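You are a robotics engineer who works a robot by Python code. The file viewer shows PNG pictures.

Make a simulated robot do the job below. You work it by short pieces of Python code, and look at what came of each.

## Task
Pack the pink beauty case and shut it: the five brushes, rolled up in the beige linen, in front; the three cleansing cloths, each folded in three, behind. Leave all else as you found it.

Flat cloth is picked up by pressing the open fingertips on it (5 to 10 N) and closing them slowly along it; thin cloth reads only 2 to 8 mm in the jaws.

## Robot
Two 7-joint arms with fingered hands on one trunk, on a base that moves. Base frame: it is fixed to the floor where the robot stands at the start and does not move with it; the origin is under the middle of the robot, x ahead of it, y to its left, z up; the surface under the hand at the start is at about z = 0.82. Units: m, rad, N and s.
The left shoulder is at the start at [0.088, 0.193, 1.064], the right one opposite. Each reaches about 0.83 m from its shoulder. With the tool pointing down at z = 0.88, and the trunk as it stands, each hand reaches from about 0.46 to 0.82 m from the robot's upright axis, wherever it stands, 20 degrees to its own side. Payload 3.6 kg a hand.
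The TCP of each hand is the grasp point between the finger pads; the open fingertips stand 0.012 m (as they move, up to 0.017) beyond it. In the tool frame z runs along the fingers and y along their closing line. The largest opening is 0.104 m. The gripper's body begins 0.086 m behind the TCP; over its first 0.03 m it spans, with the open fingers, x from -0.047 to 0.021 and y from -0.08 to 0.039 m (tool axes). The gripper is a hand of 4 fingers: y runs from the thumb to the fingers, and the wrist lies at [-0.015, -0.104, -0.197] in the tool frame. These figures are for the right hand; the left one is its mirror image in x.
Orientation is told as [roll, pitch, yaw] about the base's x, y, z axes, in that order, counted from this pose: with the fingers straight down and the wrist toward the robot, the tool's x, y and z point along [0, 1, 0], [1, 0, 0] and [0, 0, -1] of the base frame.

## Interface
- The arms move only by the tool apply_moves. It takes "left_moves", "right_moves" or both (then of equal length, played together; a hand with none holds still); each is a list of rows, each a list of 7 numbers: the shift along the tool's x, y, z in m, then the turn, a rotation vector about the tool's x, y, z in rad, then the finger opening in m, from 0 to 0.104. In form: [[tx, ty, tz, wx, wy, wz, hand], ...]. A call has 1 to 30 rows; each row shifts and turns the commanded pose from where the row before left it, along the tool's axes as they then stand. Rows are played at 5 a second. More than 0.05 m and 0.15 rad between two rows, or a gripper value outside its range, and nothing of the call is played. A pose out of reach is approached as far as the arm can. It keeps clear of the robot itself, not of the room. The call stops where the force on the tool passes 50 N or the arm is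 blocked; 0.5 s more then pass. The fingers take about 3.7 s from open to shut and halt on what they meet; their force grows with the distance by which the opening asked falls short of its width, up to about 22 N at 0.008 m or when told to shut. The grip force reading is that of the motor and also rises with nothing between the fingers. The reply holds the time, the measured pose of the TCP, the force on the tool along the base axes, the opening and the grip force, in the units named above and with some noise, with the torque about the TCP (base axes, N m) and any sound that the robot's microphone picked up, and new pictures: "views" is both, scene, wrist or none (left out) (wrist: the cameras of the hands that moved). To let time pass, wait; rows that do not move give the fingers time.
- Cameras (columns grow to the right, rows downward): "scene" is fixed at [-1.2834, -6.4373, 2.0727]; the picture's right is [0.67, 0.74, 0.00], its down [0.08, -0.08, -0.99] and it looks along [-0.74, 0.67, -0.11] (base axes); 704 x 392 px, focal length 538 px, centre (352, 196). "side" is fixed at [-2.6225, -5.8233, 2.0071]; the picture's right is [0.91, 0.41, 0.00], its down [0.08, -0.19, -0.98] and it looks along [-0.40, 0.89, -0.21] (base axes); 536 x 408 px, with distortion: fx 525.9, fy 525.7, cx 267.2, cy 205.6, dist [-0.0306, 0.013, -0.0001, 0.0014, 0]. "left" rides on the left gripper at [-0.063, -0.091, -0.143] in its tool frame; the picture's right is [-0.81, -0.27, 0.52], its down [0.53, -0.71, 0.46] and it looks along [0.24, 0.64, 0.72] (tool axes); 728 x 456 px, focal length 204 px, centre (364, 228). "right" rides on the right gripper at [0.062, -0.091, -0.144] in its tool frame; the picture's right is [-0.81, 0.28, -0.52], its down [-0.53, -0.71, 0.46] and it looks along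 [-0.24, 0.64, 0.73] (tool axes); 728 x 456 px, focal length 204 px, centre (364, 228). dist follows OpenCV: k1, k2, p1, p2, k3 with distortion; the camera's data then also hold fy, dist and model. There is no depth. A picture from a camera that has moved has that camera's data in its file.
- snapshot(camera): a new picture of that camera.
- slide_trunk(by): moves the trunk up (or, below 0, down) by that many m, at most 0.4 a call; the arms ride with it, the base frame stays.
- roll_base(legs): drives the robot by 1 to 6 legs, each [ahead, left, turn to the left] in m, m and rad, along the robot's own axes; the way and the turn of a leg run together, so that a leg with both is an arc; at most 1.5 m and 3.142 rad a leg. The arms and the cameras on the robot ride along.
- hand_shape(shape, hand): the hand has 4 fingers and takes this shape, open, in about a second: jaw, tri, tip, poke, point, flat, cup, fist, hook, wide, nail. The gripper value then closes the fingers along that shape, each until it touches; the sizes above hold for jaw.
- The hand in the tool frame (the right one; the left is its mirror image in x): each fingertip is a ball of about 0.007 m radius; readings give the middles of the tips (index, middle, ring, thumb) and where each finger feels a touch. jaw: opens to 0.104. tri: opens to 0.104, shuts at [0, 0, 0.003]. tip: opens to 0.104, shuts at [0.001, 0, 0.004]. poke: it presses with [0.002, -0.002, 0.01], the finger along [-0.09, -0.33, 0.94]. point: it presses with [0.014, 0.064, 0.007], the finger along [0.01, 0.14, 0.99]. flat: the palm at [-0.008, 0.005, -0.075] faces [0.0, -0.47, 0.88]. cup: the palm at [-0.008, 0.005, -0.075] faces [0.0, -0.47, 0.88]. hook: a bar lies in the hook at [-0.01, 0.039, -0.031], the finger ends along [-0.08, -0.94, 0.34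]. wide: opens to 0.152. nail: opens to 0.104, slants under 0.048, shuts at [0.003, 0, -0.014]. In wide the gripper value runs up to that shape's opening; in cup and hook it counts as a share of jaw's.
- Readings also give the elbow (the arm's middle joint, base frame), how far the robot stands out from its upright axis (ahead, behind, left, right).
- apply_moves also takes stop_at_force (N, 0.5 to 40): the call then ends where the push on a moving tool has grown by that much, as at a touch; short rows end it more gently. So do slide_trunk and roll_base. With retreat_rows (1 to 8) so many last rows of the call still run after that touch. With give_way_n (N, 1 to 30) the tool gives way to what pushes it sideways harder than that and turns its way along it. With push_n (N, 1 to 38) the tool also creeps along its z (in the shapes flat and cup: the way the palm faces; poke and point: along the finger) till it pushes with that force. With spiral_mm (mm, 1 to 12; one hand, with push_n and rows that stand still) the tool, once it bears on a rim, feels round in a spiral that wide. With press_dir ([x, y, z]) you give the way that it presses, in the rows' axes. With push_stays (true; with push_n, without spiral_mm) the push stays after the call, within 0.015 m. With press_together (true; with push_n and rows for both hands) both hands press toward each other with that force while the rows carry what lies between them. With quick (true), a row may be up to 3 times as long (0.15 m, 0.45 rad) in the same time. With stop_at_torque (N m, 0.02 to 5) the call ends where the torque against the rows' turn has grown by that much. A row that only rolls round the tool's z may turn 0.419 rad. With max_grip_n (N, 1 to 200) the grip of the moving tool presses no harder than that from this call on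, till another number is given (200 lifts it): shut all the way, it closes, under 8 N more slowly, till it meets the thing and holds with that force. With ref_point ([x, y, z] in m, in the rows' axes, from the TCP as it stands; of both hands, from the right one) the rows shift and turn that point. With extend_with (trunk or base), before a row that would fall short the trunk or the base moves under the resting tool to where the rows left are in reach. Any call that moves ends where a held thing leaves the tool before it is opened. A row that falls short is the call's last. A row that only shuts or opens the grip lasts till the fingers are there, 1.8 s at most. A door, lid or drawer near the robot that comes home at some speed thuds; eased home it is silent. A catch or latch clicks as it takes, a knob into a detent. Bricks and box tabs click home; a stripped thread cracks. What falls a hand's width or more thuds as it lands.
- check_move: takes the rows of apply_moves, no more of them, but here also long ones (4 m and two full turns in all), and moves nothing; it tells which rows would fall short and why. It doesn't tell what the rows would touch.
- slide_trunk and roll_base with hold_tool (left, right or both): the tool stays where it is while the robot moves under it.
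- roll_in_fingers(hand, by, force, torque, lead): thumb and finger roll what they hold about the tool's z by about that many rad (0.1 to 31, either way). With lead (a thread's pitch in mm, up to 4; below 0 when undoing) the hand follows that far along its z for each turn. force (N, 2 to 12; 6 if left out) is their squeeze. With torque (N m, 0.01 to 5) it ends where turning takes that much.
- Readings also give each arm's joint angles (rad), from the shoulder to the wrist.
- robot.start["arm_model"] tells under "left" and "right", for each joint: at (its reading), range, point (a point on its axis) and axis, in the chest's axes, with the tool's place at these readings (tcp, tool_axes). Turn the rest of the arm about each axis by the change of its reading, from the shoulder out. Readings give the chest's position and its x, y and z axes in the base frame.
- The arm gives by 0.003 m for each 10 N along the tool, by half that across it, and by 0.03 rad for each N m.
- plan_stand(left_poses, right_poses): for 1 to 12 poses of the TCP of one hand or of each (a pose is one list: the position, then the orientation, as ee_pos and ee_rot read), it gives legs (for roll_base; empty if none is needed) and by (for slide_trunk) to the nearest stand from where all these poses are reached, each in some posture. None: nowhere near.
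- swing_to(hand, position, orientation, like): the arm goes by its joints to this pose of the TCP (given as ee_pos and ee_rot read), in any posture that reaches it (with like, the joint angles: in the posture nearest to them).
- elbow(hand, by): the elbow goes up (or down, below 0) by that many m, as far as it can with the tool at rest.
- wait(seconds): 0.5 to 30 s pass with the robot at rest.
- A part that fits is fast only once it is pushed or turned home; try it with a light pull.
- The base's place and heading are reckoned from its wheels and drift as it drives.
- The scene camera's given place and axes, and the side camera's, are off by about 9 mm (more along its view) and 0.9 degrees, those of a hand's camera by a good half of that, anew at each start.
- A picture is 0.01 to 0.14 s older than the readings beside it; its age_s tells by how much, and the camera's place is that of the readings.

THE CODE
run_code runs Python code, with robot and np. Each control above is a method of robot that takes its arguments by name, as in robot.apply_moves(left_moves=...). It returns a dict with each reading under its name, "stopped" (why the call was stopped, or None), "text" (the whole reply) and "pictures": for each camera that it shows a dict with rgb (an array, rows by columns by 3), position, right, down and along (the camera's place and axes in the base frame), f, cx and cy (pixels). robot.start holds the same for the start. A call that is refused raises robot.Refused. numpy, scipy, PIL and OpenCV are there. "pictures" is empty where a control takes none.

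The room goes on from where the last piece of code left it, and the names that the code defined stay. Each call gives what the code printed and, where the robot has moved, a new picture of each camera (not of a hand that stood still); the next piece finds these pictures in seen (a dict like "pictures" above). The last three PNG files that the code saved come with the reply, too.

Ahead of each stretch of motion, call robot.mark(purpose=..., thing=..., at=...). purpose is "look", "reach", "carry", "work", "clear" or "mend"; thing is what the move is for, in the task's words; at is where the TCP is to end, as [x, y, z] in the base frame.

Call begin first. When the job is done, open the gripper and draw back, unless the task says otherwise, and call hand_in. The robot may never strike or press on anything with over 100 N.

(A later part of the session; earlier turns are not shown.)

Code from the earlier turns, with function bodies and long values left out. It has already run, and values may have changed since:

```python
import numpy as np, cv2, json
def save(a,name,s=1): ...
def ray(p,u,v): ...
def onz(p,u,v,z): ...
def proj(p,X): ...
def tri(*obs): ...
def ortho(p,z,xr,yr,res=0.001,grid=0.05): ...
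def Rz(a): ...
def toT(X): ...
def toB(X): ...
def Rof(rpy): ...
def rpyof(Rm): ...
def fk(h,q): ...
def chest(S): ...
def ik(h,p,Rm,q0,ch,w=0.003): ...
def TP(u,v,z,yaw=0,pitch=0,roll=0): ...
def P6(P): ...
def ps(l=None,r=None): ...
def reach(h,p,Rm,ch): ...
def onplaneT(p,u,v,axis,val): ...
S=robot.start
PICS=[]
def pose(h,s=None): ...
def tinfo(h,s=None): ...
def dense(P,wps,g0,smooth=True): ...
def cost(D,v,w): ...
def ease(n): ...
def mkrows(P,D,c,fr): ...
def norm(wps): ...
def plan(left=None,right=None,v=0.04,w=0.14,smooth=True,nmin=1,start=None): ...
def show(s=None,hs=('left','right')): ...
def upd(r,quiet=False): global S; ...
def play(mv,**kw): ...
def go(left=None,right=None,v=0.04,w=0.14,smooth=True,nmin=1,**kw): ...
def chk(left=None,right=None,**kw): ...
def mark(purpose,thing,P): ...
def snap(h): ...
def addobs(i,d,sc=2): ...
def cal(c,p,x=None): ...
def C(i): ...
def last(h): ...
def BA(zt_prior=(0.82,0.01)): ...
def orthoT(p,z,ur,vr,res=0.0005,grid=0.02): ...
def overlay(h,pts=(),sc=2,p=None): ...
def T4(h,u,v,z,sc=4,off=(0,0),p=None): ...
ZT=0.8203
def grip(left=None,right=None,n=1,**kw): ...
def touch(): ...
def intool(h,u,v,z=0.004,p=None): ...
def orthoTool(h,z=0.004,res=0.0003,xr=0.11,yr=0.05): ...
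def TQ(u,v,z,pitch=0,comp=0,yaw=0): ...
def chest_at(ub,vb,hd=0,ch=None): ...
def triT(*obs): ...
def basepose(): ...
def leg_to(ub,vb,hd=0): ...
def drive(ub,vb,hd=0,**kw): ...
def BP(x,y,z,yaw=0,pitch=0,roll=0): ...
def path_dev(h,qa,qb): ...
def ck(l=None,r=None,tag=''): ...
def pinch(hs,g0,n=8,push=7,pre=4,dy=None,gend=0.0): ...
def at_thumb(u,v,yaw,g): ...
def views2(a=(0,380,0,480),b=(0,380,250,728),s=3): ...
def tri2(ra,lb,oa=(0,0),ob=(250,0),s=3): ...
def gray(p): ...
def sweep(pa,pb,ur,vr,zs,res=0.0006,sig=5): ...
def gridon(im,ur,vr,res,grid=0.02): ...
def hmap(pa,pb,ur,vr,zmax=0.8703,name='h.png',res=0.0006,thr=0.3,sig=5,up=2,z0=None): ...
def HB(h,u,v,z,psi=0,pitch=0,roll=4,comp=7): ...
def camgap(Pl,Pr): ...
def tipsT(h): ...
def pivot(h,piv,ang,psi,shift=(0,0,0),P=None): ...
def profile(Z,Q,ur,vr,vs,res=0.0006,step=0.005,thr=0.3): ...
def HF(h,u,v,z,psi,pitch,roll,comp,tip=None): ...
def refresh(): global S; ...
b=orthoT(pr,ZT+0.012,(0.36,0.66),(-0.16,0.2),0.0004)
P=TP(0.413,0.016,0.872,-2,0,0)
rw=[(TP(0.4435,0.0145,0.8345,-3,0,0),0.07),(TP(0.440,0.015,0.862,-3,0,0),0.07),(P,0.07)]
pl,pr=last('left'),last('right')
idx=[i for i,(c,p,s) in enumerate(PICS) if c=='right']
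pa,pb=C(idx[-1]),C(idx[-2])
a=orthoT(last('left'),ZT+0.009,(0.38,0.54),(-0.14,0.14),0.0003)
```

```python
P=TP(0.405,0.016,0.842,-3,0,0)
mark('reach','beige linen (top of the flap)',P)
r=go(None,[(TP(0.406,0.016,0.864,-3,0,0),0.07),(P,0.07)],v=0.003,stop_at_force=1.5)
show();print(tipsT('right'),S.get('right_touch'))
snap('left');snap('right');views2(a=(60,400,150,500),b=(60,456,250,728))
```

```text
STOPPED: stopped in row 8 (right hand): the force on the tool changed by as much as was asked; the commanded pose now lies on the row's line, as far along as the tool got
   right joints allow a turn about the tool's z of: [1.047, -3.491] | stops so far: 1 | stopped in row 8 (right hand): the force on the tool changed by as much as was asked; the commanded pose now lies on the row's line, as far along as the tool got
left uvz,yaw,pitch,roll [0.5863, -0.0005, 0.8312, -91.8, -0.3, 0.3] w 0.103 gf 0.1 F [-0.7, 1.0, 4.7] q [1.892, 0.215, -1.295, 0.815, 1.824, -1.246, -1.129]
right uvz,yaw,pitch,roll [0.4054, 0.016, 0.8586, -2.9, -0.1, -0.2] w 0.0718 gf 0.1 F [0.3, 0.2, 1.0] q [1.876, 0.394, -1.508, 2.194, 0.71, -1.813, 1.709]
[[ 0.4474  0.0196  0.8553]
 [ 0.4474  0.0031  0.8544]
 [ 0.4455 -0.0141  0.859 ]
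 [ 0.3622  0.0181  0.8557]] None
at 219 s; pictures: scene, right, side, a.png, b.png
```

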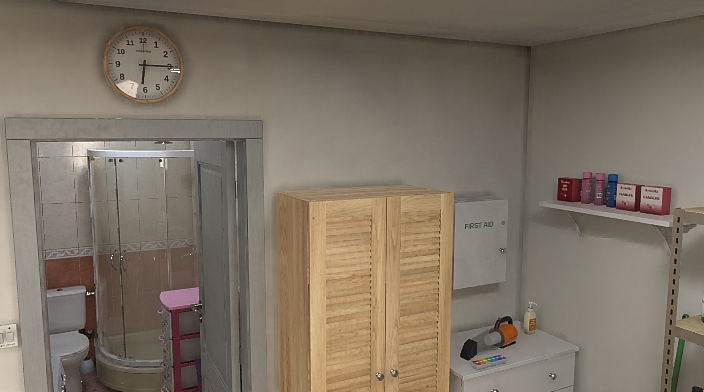

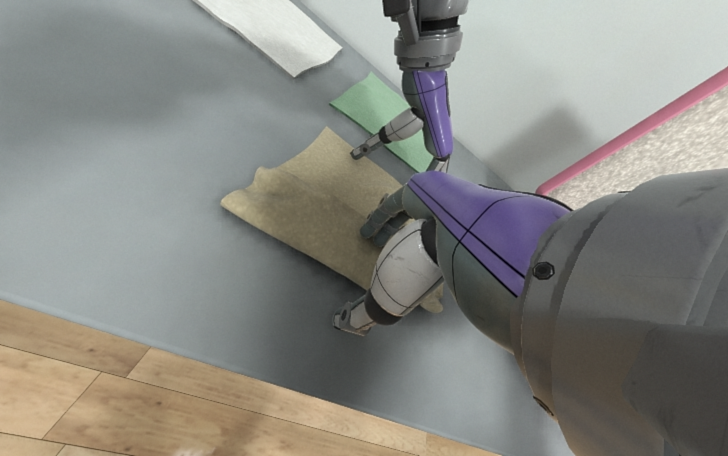

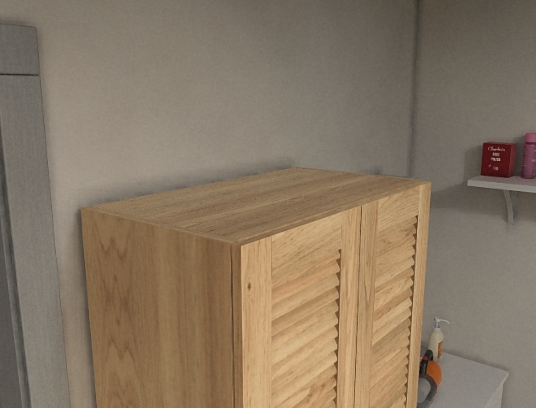

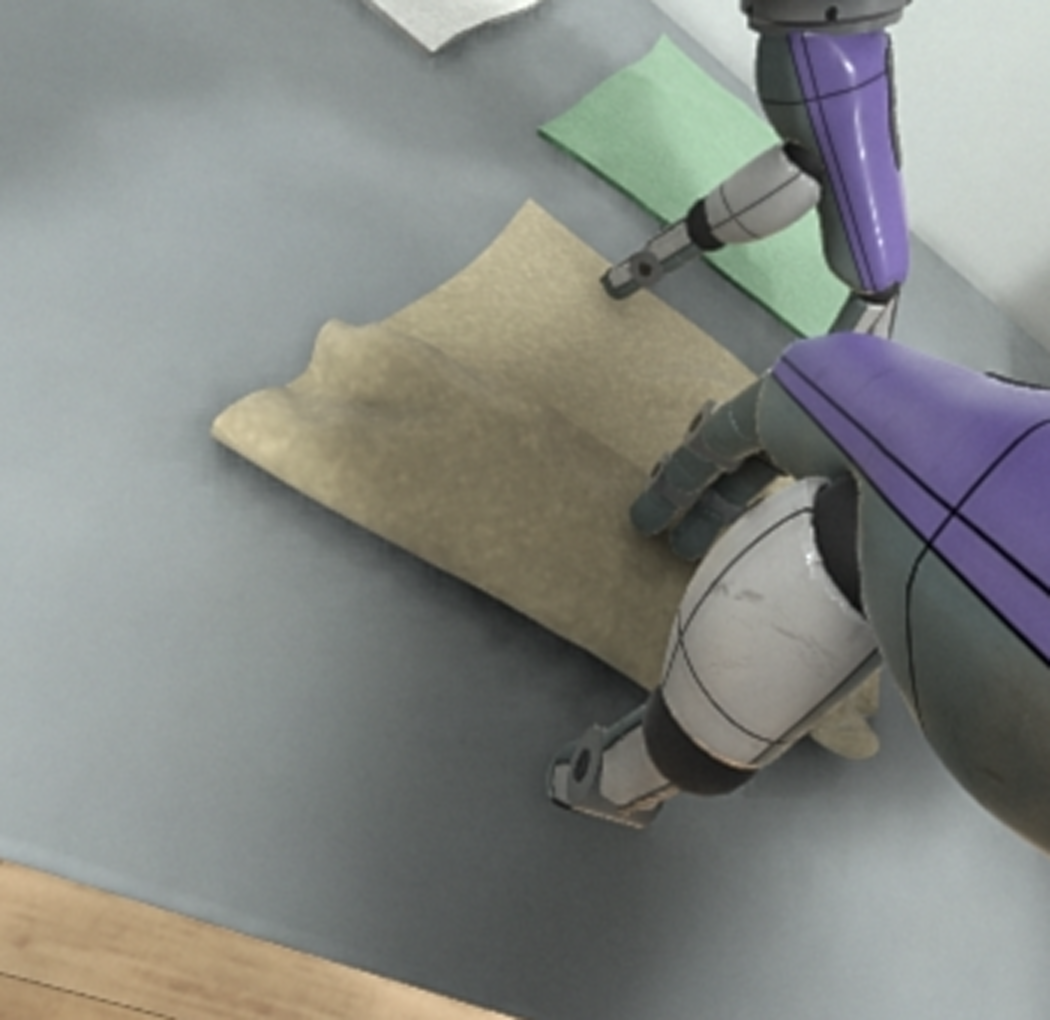

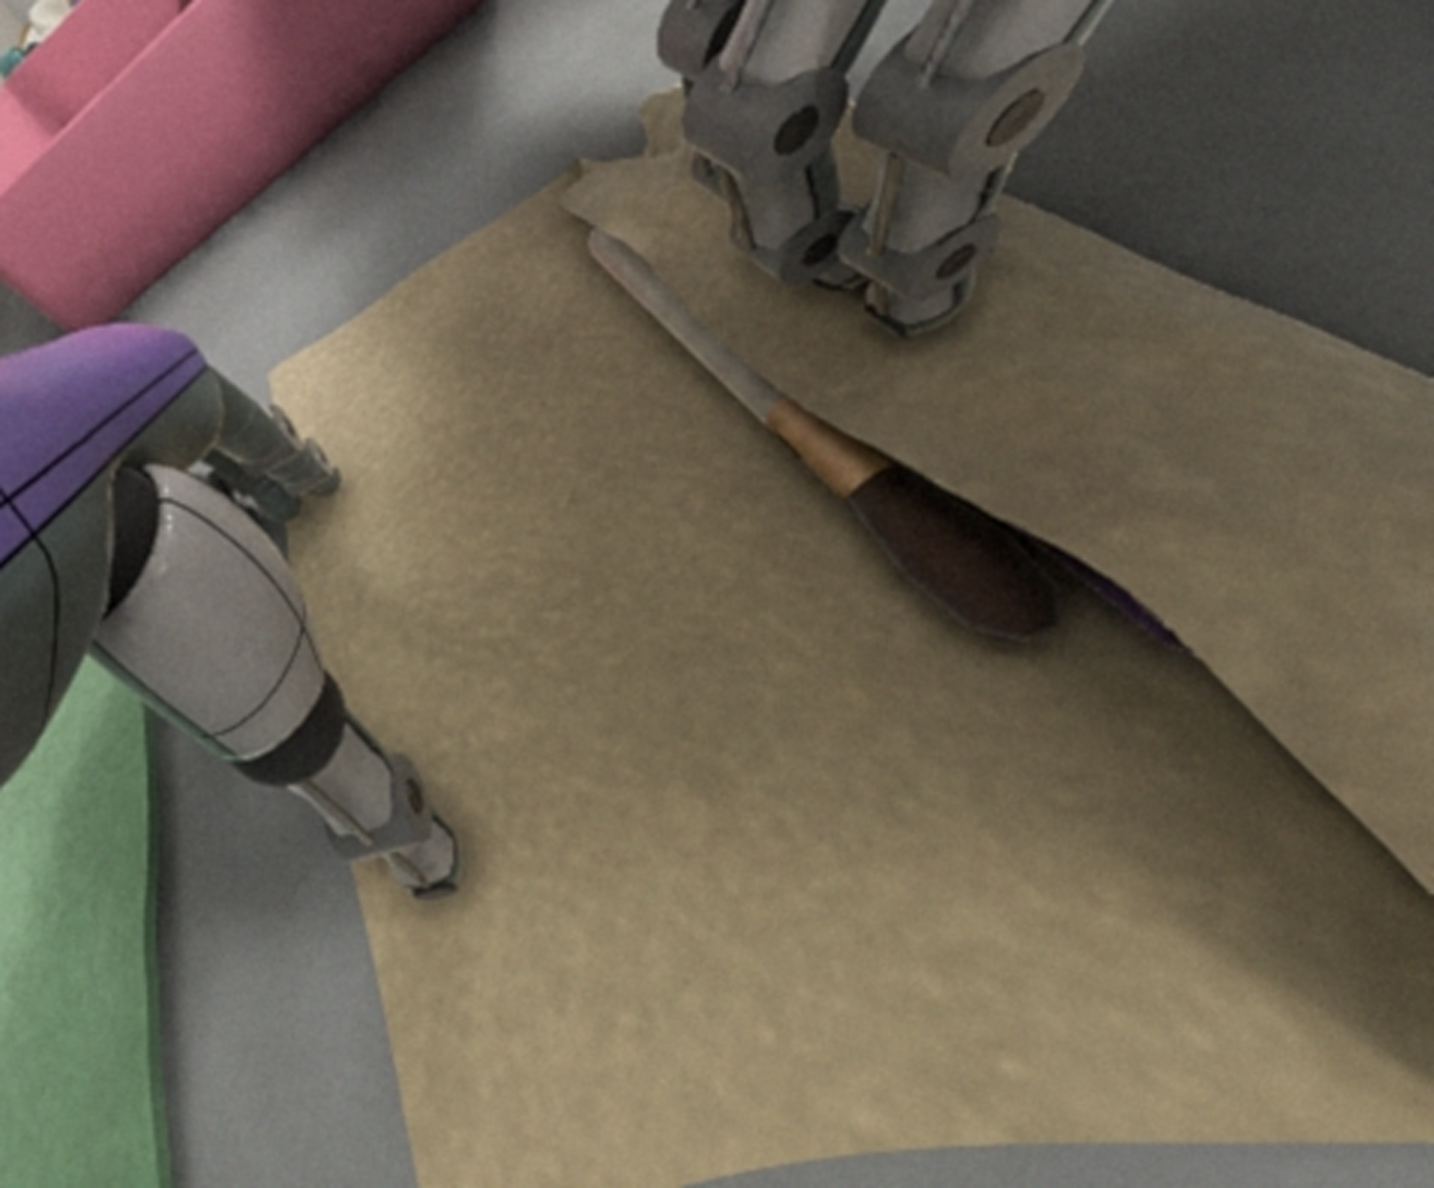

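```python
mark('work','beige linen (roll the flap over the brushes)',TP(0.44,0.014,0.85,-3))
r=play({'right_moves':[[0,0.003,0,0,0,0,0.07]]*11},push_n=2)
show();print(tipsT('right'),S.get('right_touch'))
snap('left');snap('right');views2(a=(60,400,150,500),b=(60,456,250,728))
```

```text
right joints allow a turn about the tool's z of: [0.873, -3.316] | stops so far: 1
left uvz,yaw,pitch,roll [0.5867, -0.0006, 0.8313, -91.9, -0.3, 0.3] w 0.103 gf 0.1 F [-0.7, 0.6, 4.7] q [1.892, 0.211, -1.293, 0.81, 1.824, -1.248, -1.133]
right uvz,yaw,pitch,roll [0.4387, 0.0145, 0.8514, -3.0, -0.1, -0.3] w 0.0718 gf 0.0 F [0.3, 0.1, 0.2] q [1.873, 0.407, -1.501, 2.084, 0.695, -1.724, 1.623]
[[ 0.4806  0.0181  0.8481]
 [ 0.4806  0.0015  0.8472]
 [ 0.4786 -0.0157  0.8518]
 [ 0.3954  0.0167  0.8485]] None
at 222 s; pictures: scene, right, side, a.png, b.png
```

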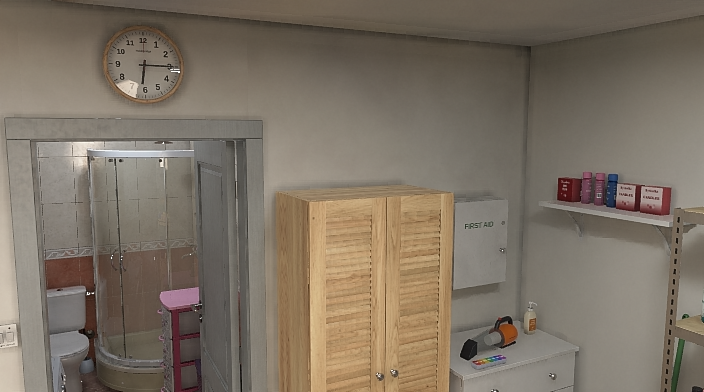

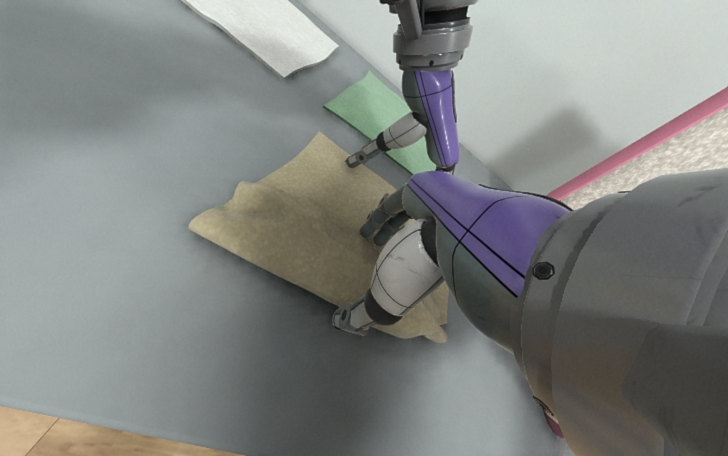

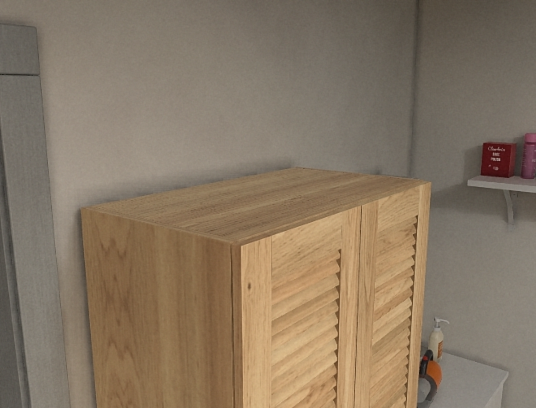

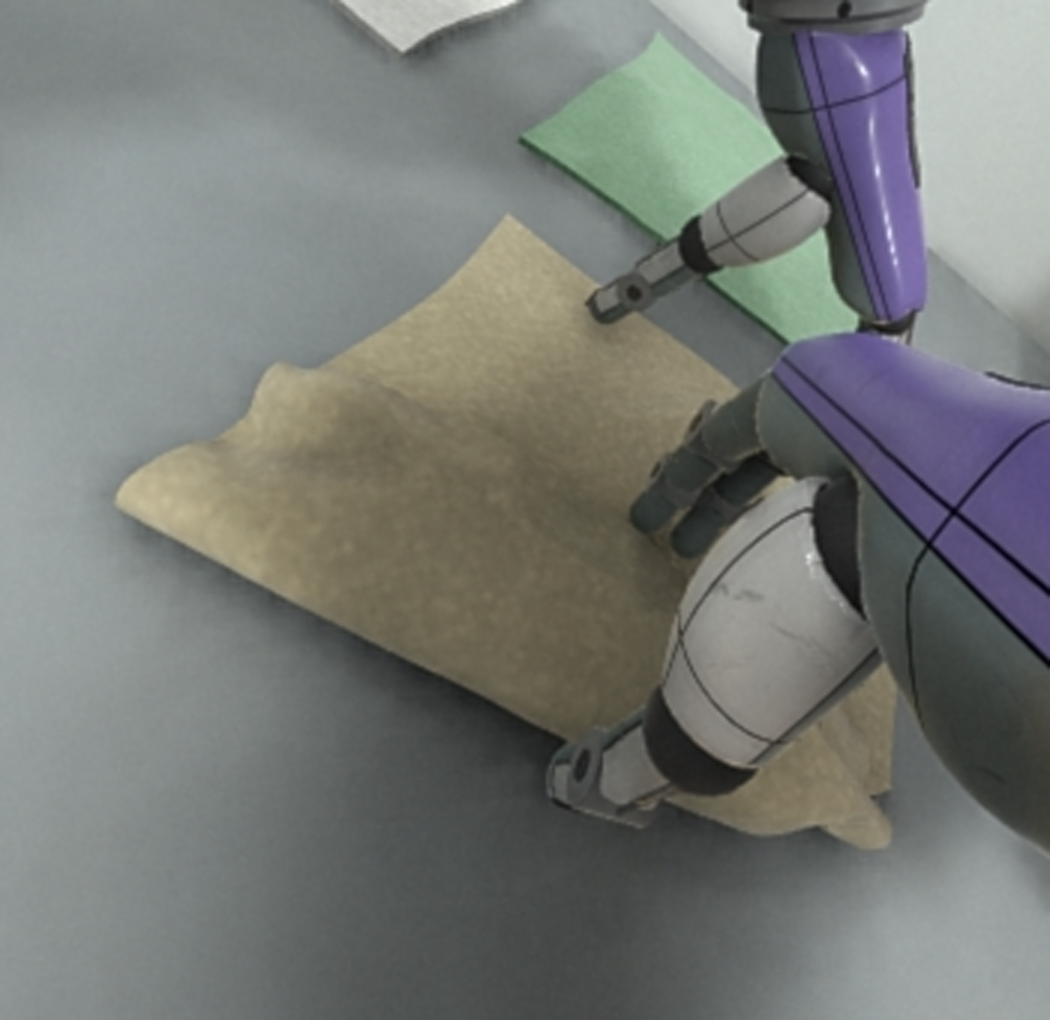

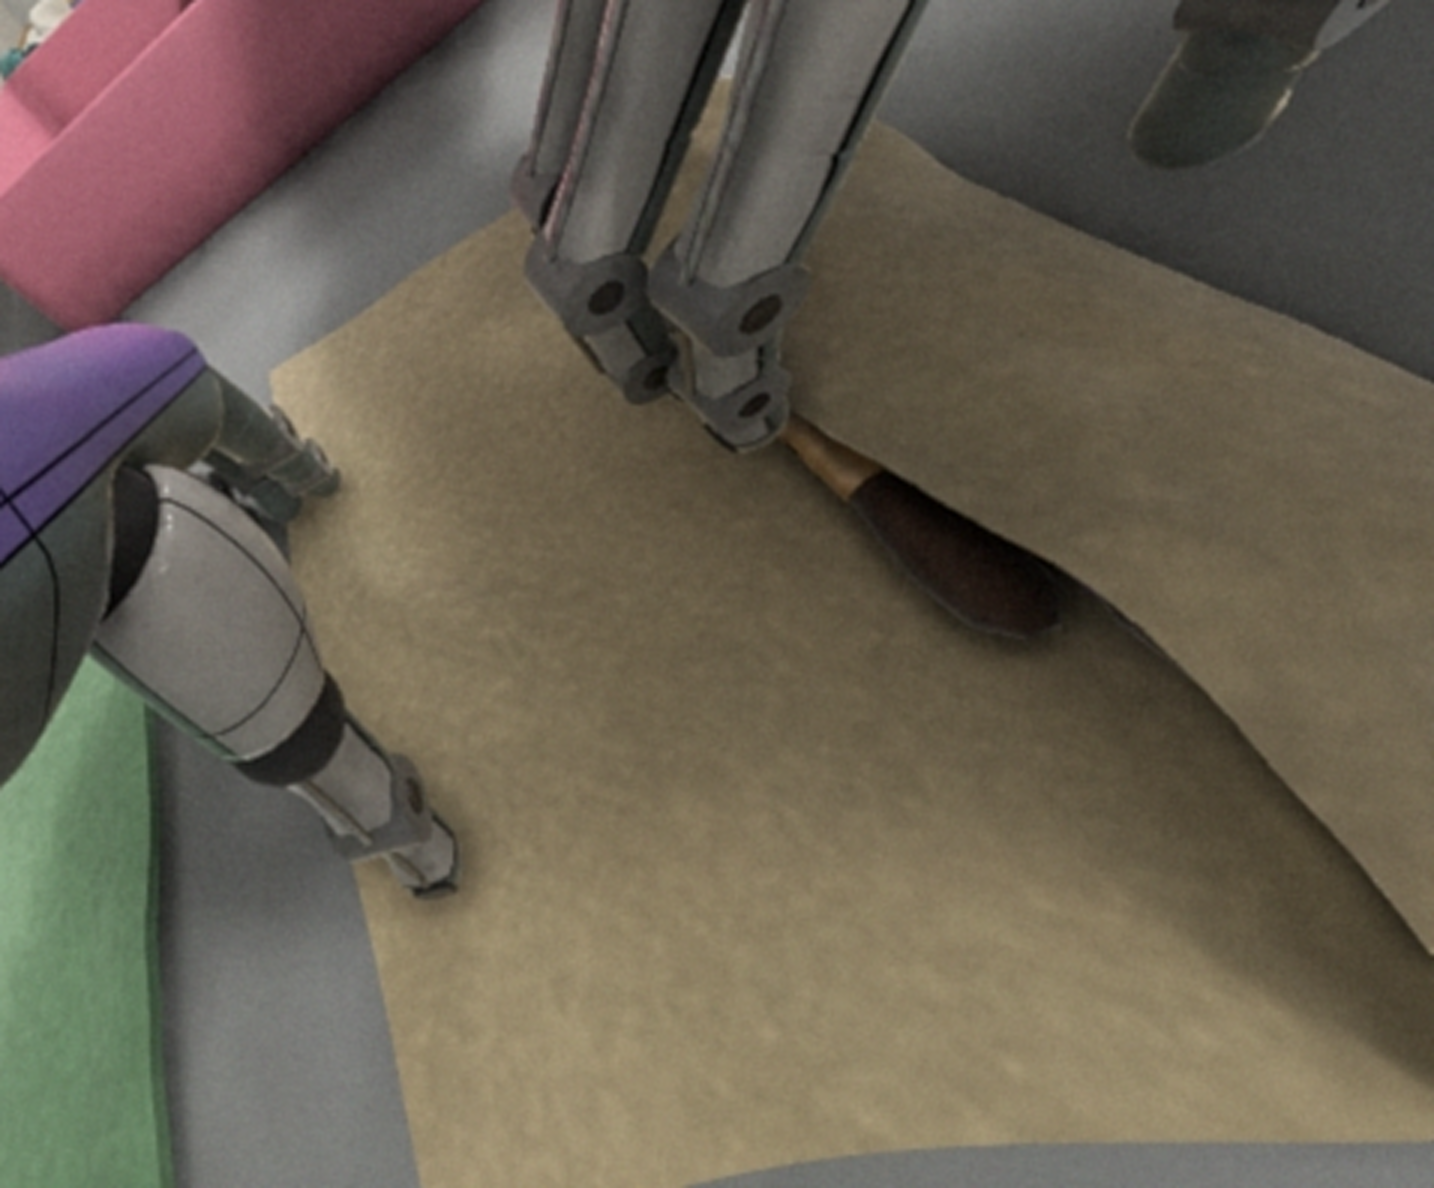

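```python
P=TP(0.3825,0.017,0.842,-3,0,0)
rw=[(TP(0.432,0.015,0.866,-3,0,0),0.07),(TP(0.392,0.017,0.870,-3,0,0),0.07),(TP(0.3825,0.017,0.860,-3,0,0),0.07)]
ck(None,rw+[(P,0.07)],'back')
mark('mend','beige linen (top of the flap)',P)
r=go(None,rw,v=0.02)
r=go(None,[(P,0.07)],v=0.003,stop_at_force=2)
show();print(tipsT('right'),S.get('right_touch'))
snap('left');snap('right');views2(a=(60,400,150,500),b=(60,456,250,728))
```

```text
back | every row is in reach
   right joints allow a turn about the tool's z of: [1.222, -3.665] | stops so far: 1
STOPPED: stopped in row 8 (right hand): the force on the tool changed by as much as was asked; the commanded pose now lies on the row's line, as far along as the tool got
   right joints allow a turn about the tool's z of: [1.222, -3.491] | stops so far: 1 | stopped in row 8 (right hand): the force on the tool changed by as much as was asked; the commanded pose now lies on the row's line, as far along as the tool got
left uvz,yaw,pitch,roll [0.5866, -0.0007, 0.8314, -91.9, -0.3, 0.3] w 0.103 gf 0.1 F [-0.9, 0.6, 4.9] q [1.894, 0.213, -1.293, 0.813, 1.824, -1.248, -1.129]
right uvz,yaw,pitch,roll [0.3827, 0.0174, 0.8461, -3.0, 0.2, 0.2] w 0.0718 gf 0.0 F [0.2, -0.1, 0.1] q [1.916, 0.386, -1.602, 2.253, 0.721, -1.805, 1.826]
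[[ 0.4246  0.021   0.8426]
 [ 0.4246  0.0045  0.8416]
 [ 0.4227 -0.0127  0.8461]
 [ 0.3394  0.0197  0.8434]] None
at 225 s; pictures: scene, right, side, a.png, b.png
```

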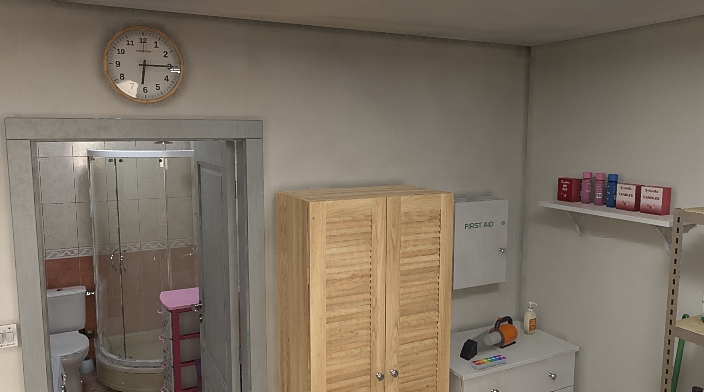

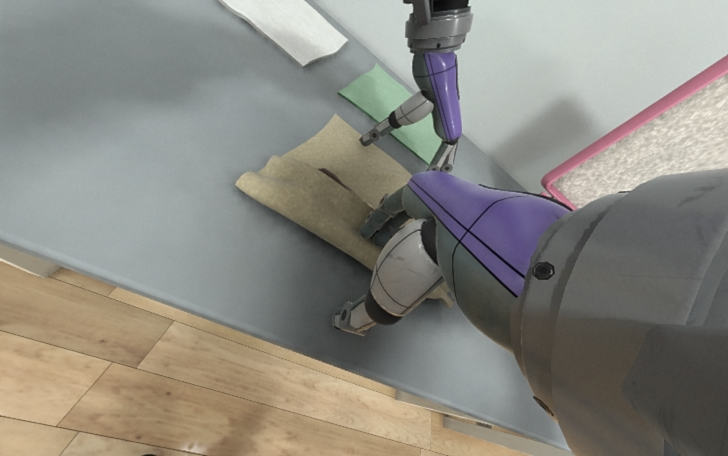

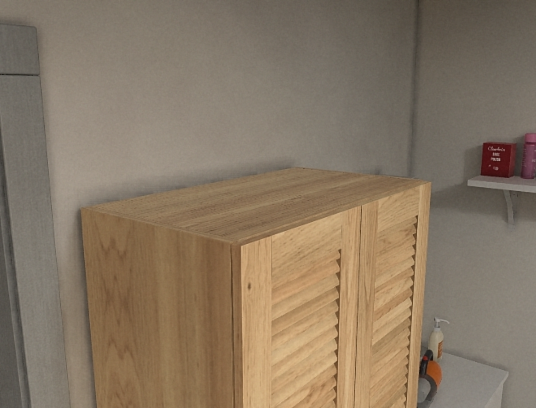

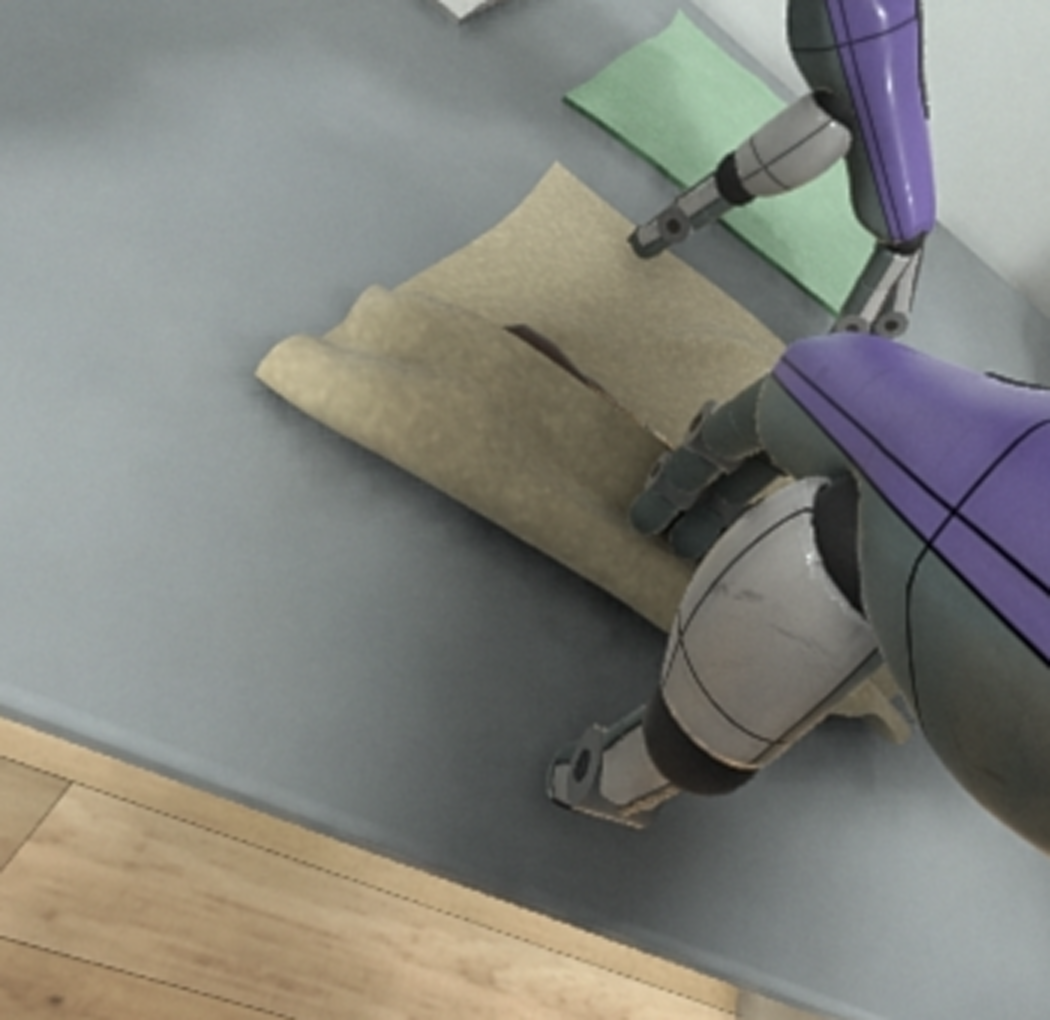

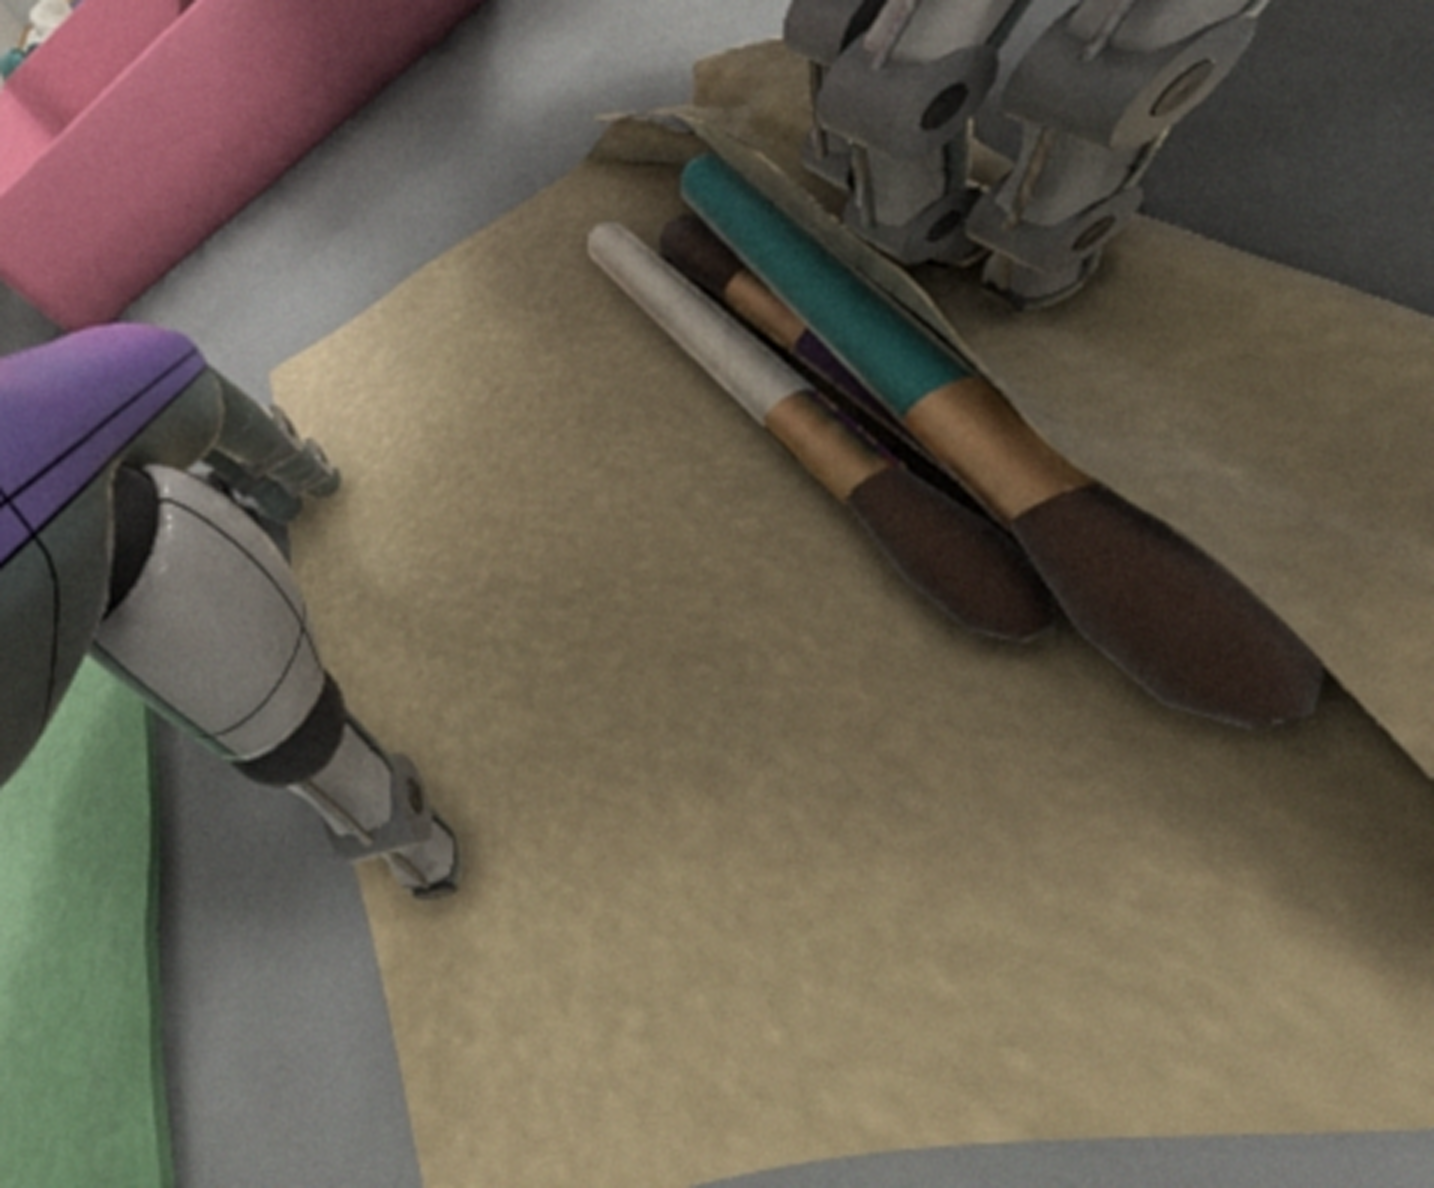

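```python
pl,pr=last('left'),last('right')
a=orthoT(pl,ZT+0.009,(0.38,0.50),(-0.13,0.15),0.0003);b=orthoT(pl,ZT+0.022,(0.38,0.50),(-0.13,0.15),0.0003);c=orthoT(pr,ZT+0.012,(0.38,0.50),(-0.13,0.15),0.0003);d=orthoT(pr,ZT+0.03,(0.38,0.50),(-0.13,0.15),0.0003)
save(np.vstack([np.hstack([a,b]),np.hstack([c,d])]),'a.png')
print(toT(pl['position']),toT(pr['position']))
```

```text
[0.52798789 0.08951447 0.97346083] [0.29483602 0.07851036 0.9935484 ]
at 225 s; pictures: a.png
```

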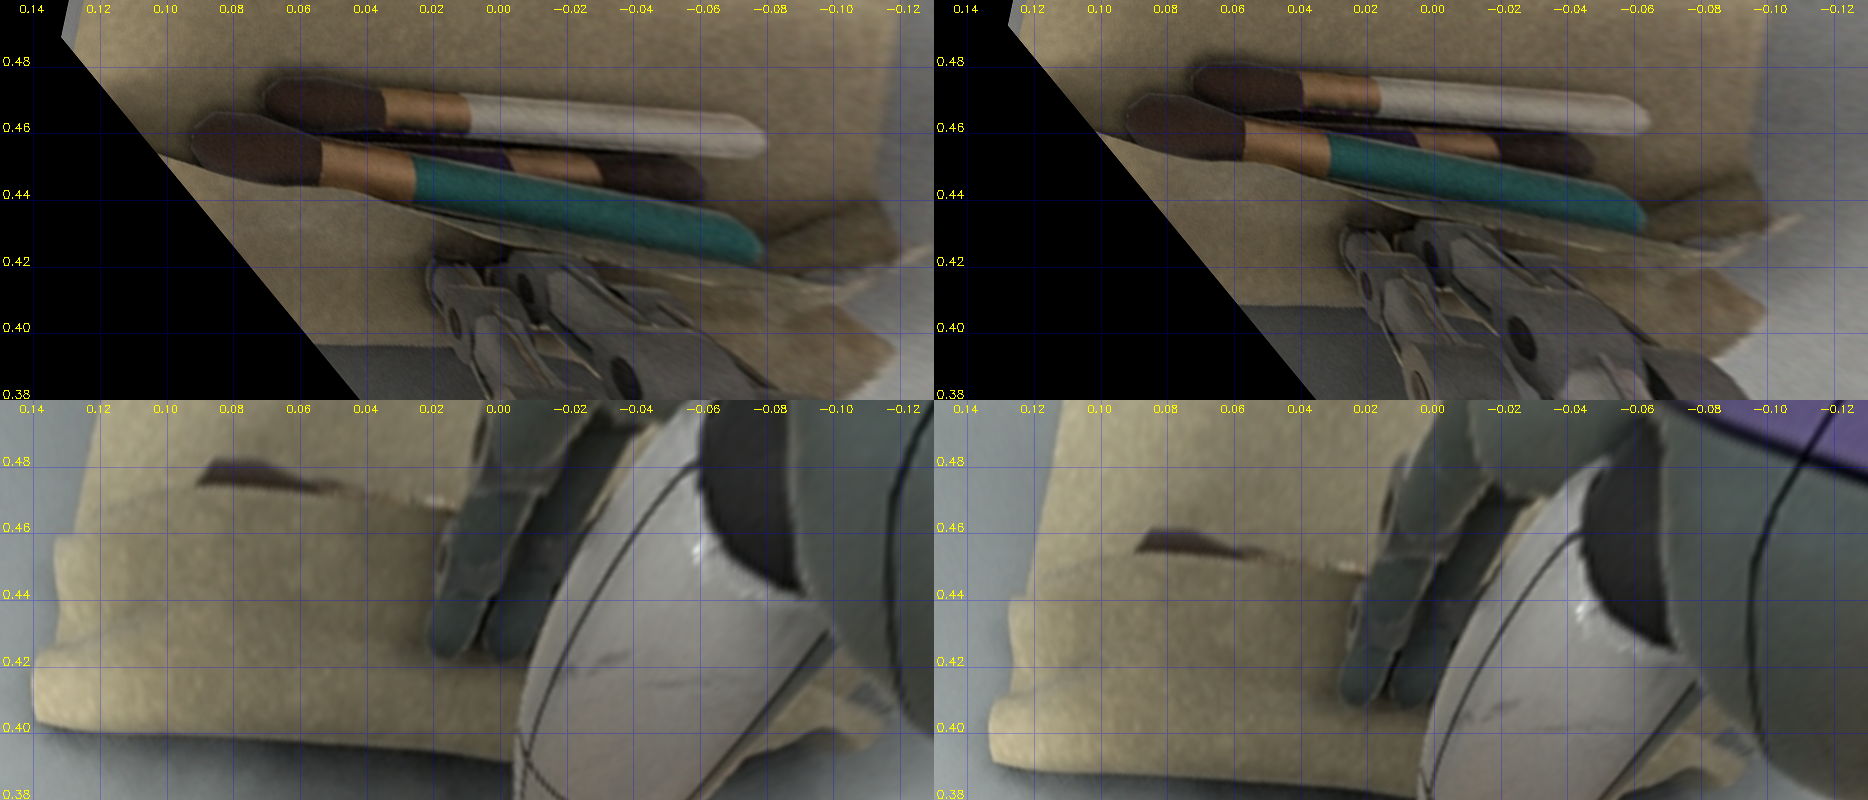

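```python
def tipat(g): return [-0.011,g/2+0.007,0.004]
wp=[]
for g,p in[(0.056,-7),(0.042,-12),(0.03,-16),(0.018,-22)]:
    wp.append((HF('right',0.4246,0.0045,0.8416,-4,p,0,0,tip=tipat(g)),g))
ck(None,wp,'pinch')
mark('reach','beige linen (fold with the rear brush)',wp[-1][0])
r=go(None,wp,nmin=12,v=0.01,w=0.05,max_grip_n=8)
r=grip(None,0.006)
show();print(tipsT('right'),S.get('right_touch'))
snap('left');snap('right');views2(a=(60,400,150,500),b=(0,400,250,728))
```

```text
pinch | every row is in reach
   left_touch: [-, [0.0069, 0.0616, 0.0105], -, -] | right joints allow a turn about the tool's z of: [0.698, -1.745] | stops so far: 1
   right_touch: [-, -, [-0.032, 0.0096, 0.0082], -] | right joints allow a turn about the tool's z of: [0.698, -1.745] | stops so far: 1
left uvz,yaw,pitch,roll [0.5866, -0.0006, 0.8313, -91.8, -0.3, 0.3] w 0.103 gf 0.0 F [-0.3, 1.0, 4.5] q [1.894, 0.215, -1.292, 0.815, 1.822, -1.248, -1.127]
right uvz,yaw,pitch,roll [0.4085, 0.0165, 0.8416, -3.6, -22.5, -0.5] w 0.0152 gf 4.7 F [0.1, 0.1, 3.6] q [1.92, 0.302, -1.862, 2.283, 0.255, -1.948, 1.963]
[[ 0.4189  0.0217  0.8425]
 [ 0.4213  0.0043  0.8449]
 [ 0.416  -0.0124  0.8456]
 [ 0.3995  0.0171  0.8367]] [None, None, [-0.032, 0.0096, 0.0082], None]
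at 229 s; pictures: scene, right, side, a.png, b.png
```

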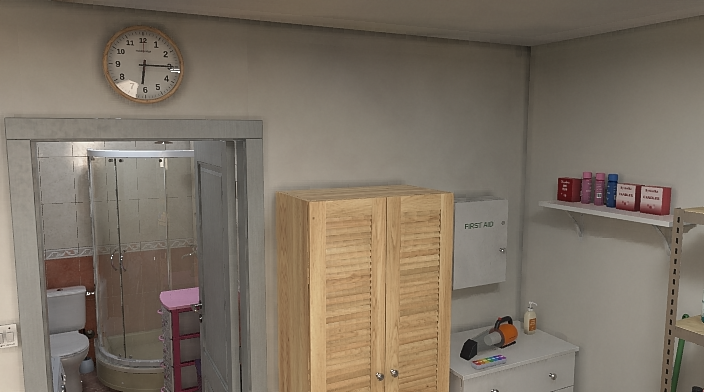

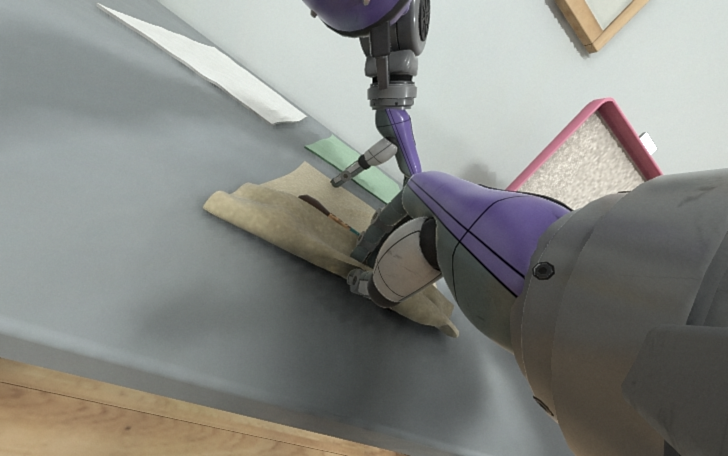

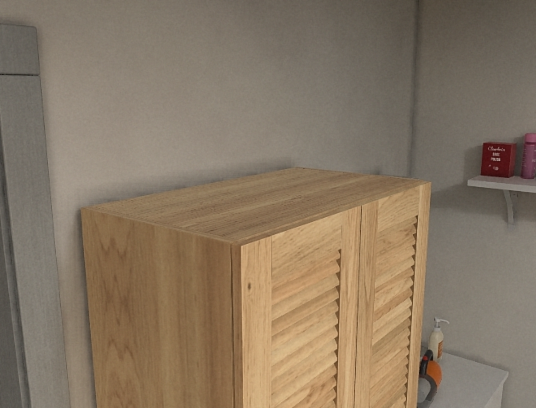

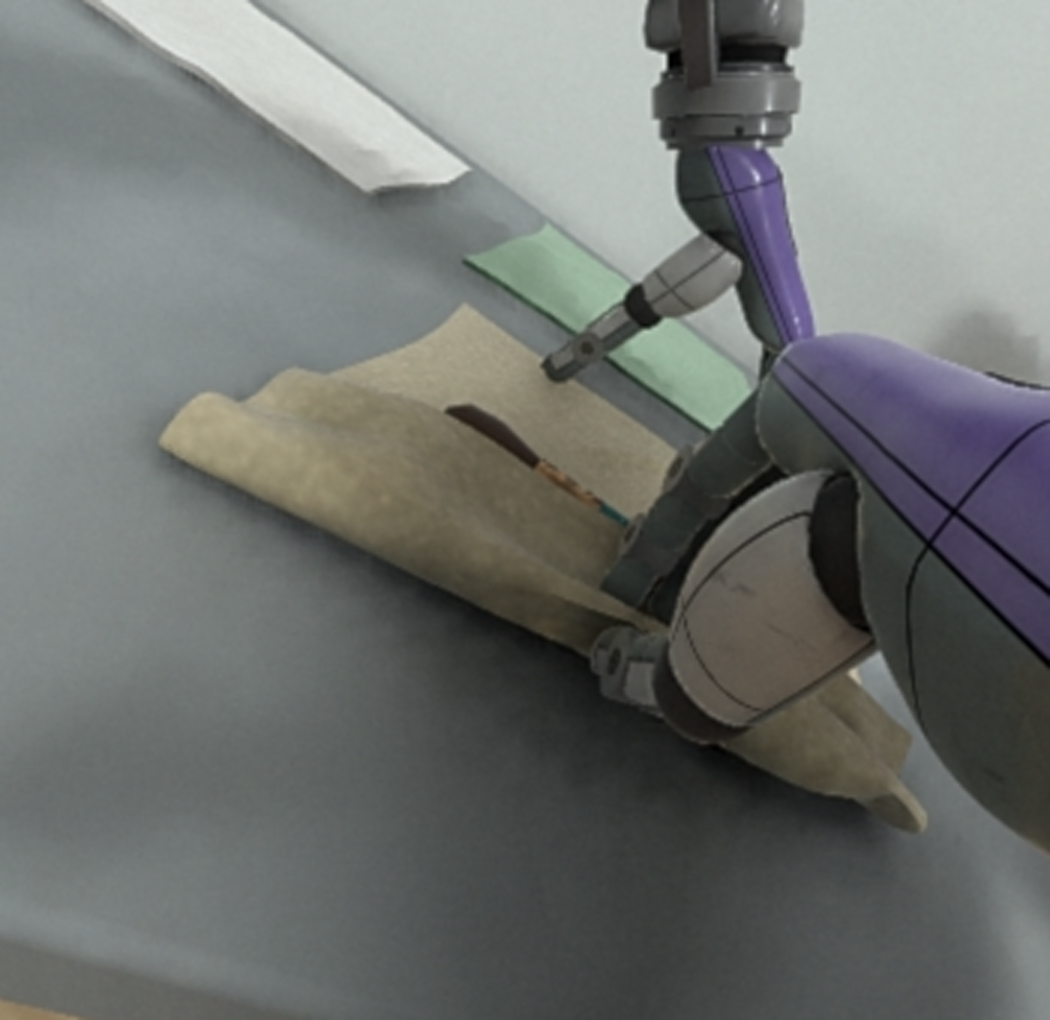

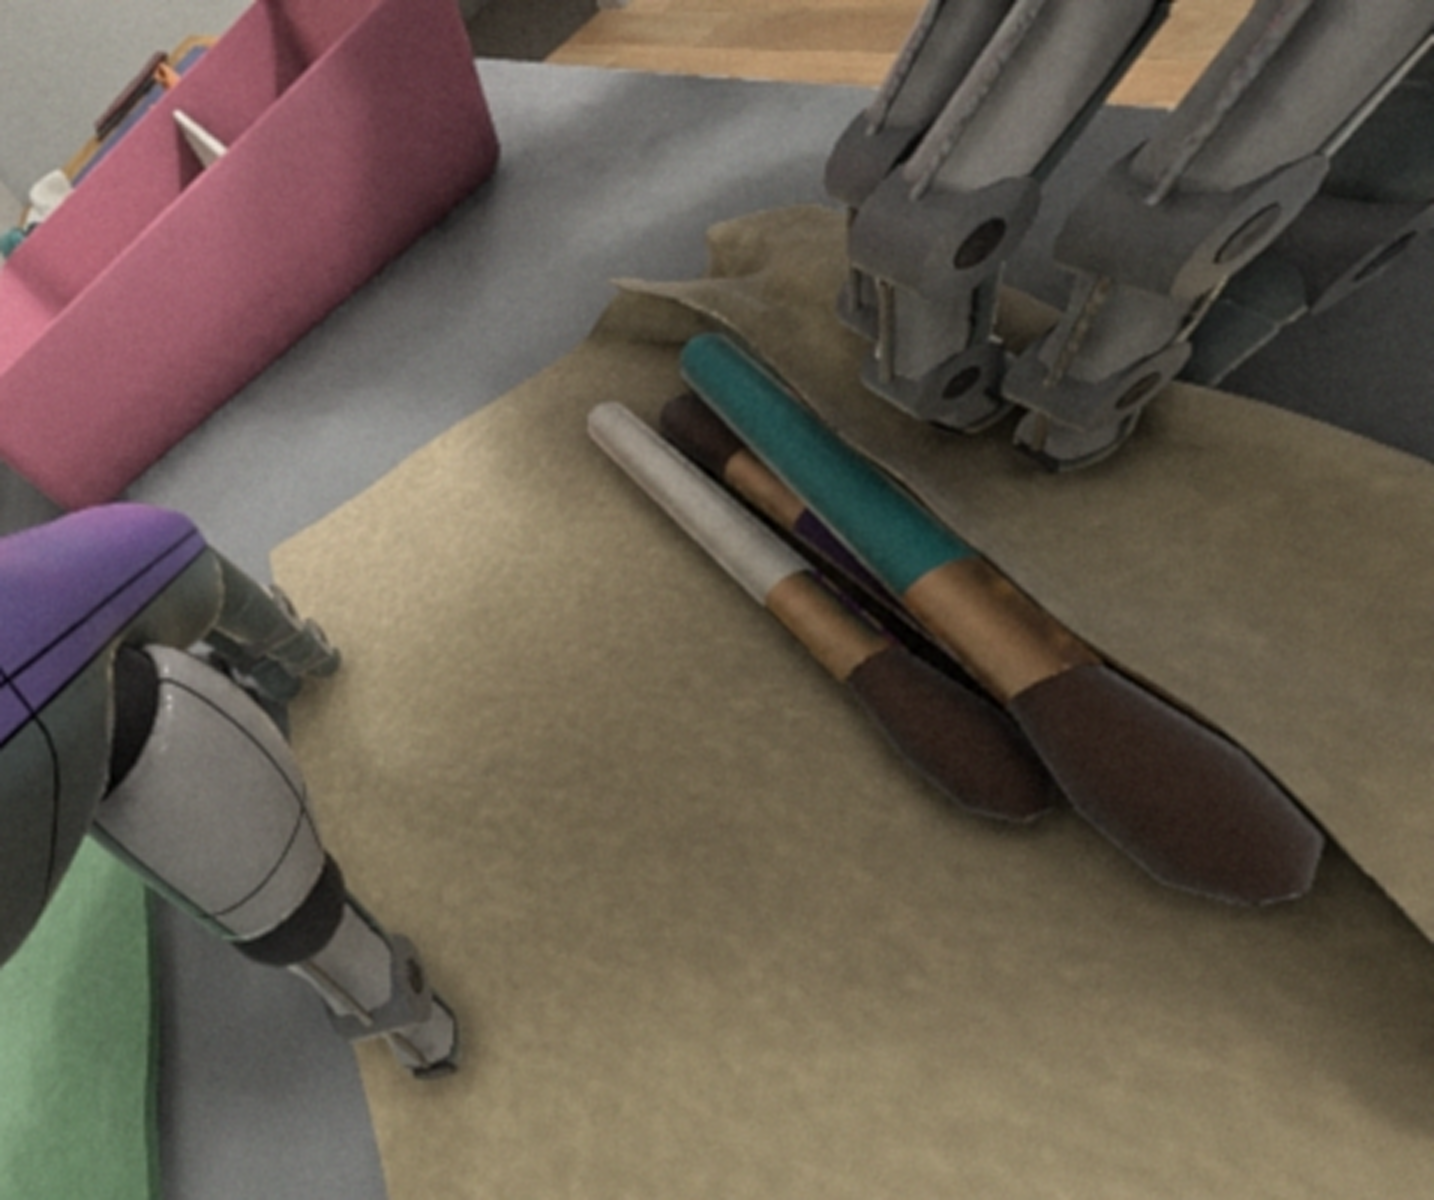

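```python
wp=[TP(0.412,0.016,0.857,-4,-20),TP(0.425,0.015,0.866,-4,-14),TP(0.444,0.014,0.866,-4,-6)]
mark('work','beige linen (roll over the brushes)',wp[-1])
r=go(None,wp,nmin=10,v=0.01,w=0.06)
show();print(tipsT('right'),S.get('right_touch'))
snap('left');snap('right');views2(a=(60,400,150,500),b=(0,400,250,728))
```

```text
left_touch: [-, [0.0071, 0.0619, 0.012], -, -] | right joints allow a turn about the tool's z of: [0.873, -3.491] | stops so far: 1
left uvz,yaw,pitch,roll [0.5866, -0.0005, 0.831, -91.9, -0.4, 0.3] w 0.103 gf 0.0 F [-0.9, 1.3, 5.8] q [1.892, 0.215, -1.29, 0.815, 1.822, -1.248, -1.131]
right uvz,yaw,pitch,roll [0.4448, 0.0141, 0.8639, -4.2, -5.8, 0.1] w 0.007 gf 3.2 F [0.1, 0.4, 0.1] q [1.976, 0.4, -1.606, 2.124, 0.661, -1.719, 1.742]
[[ 0.4515  0.019   0.862 ]
 [ 0.4539  0.0027  0.8613]
 [ 0.4506 -0.0141  0.8648]
 [ 0.4371  0.0147  0.8606]] None
at 232 s; pictures: scene, right, side, a.png, b.png
```

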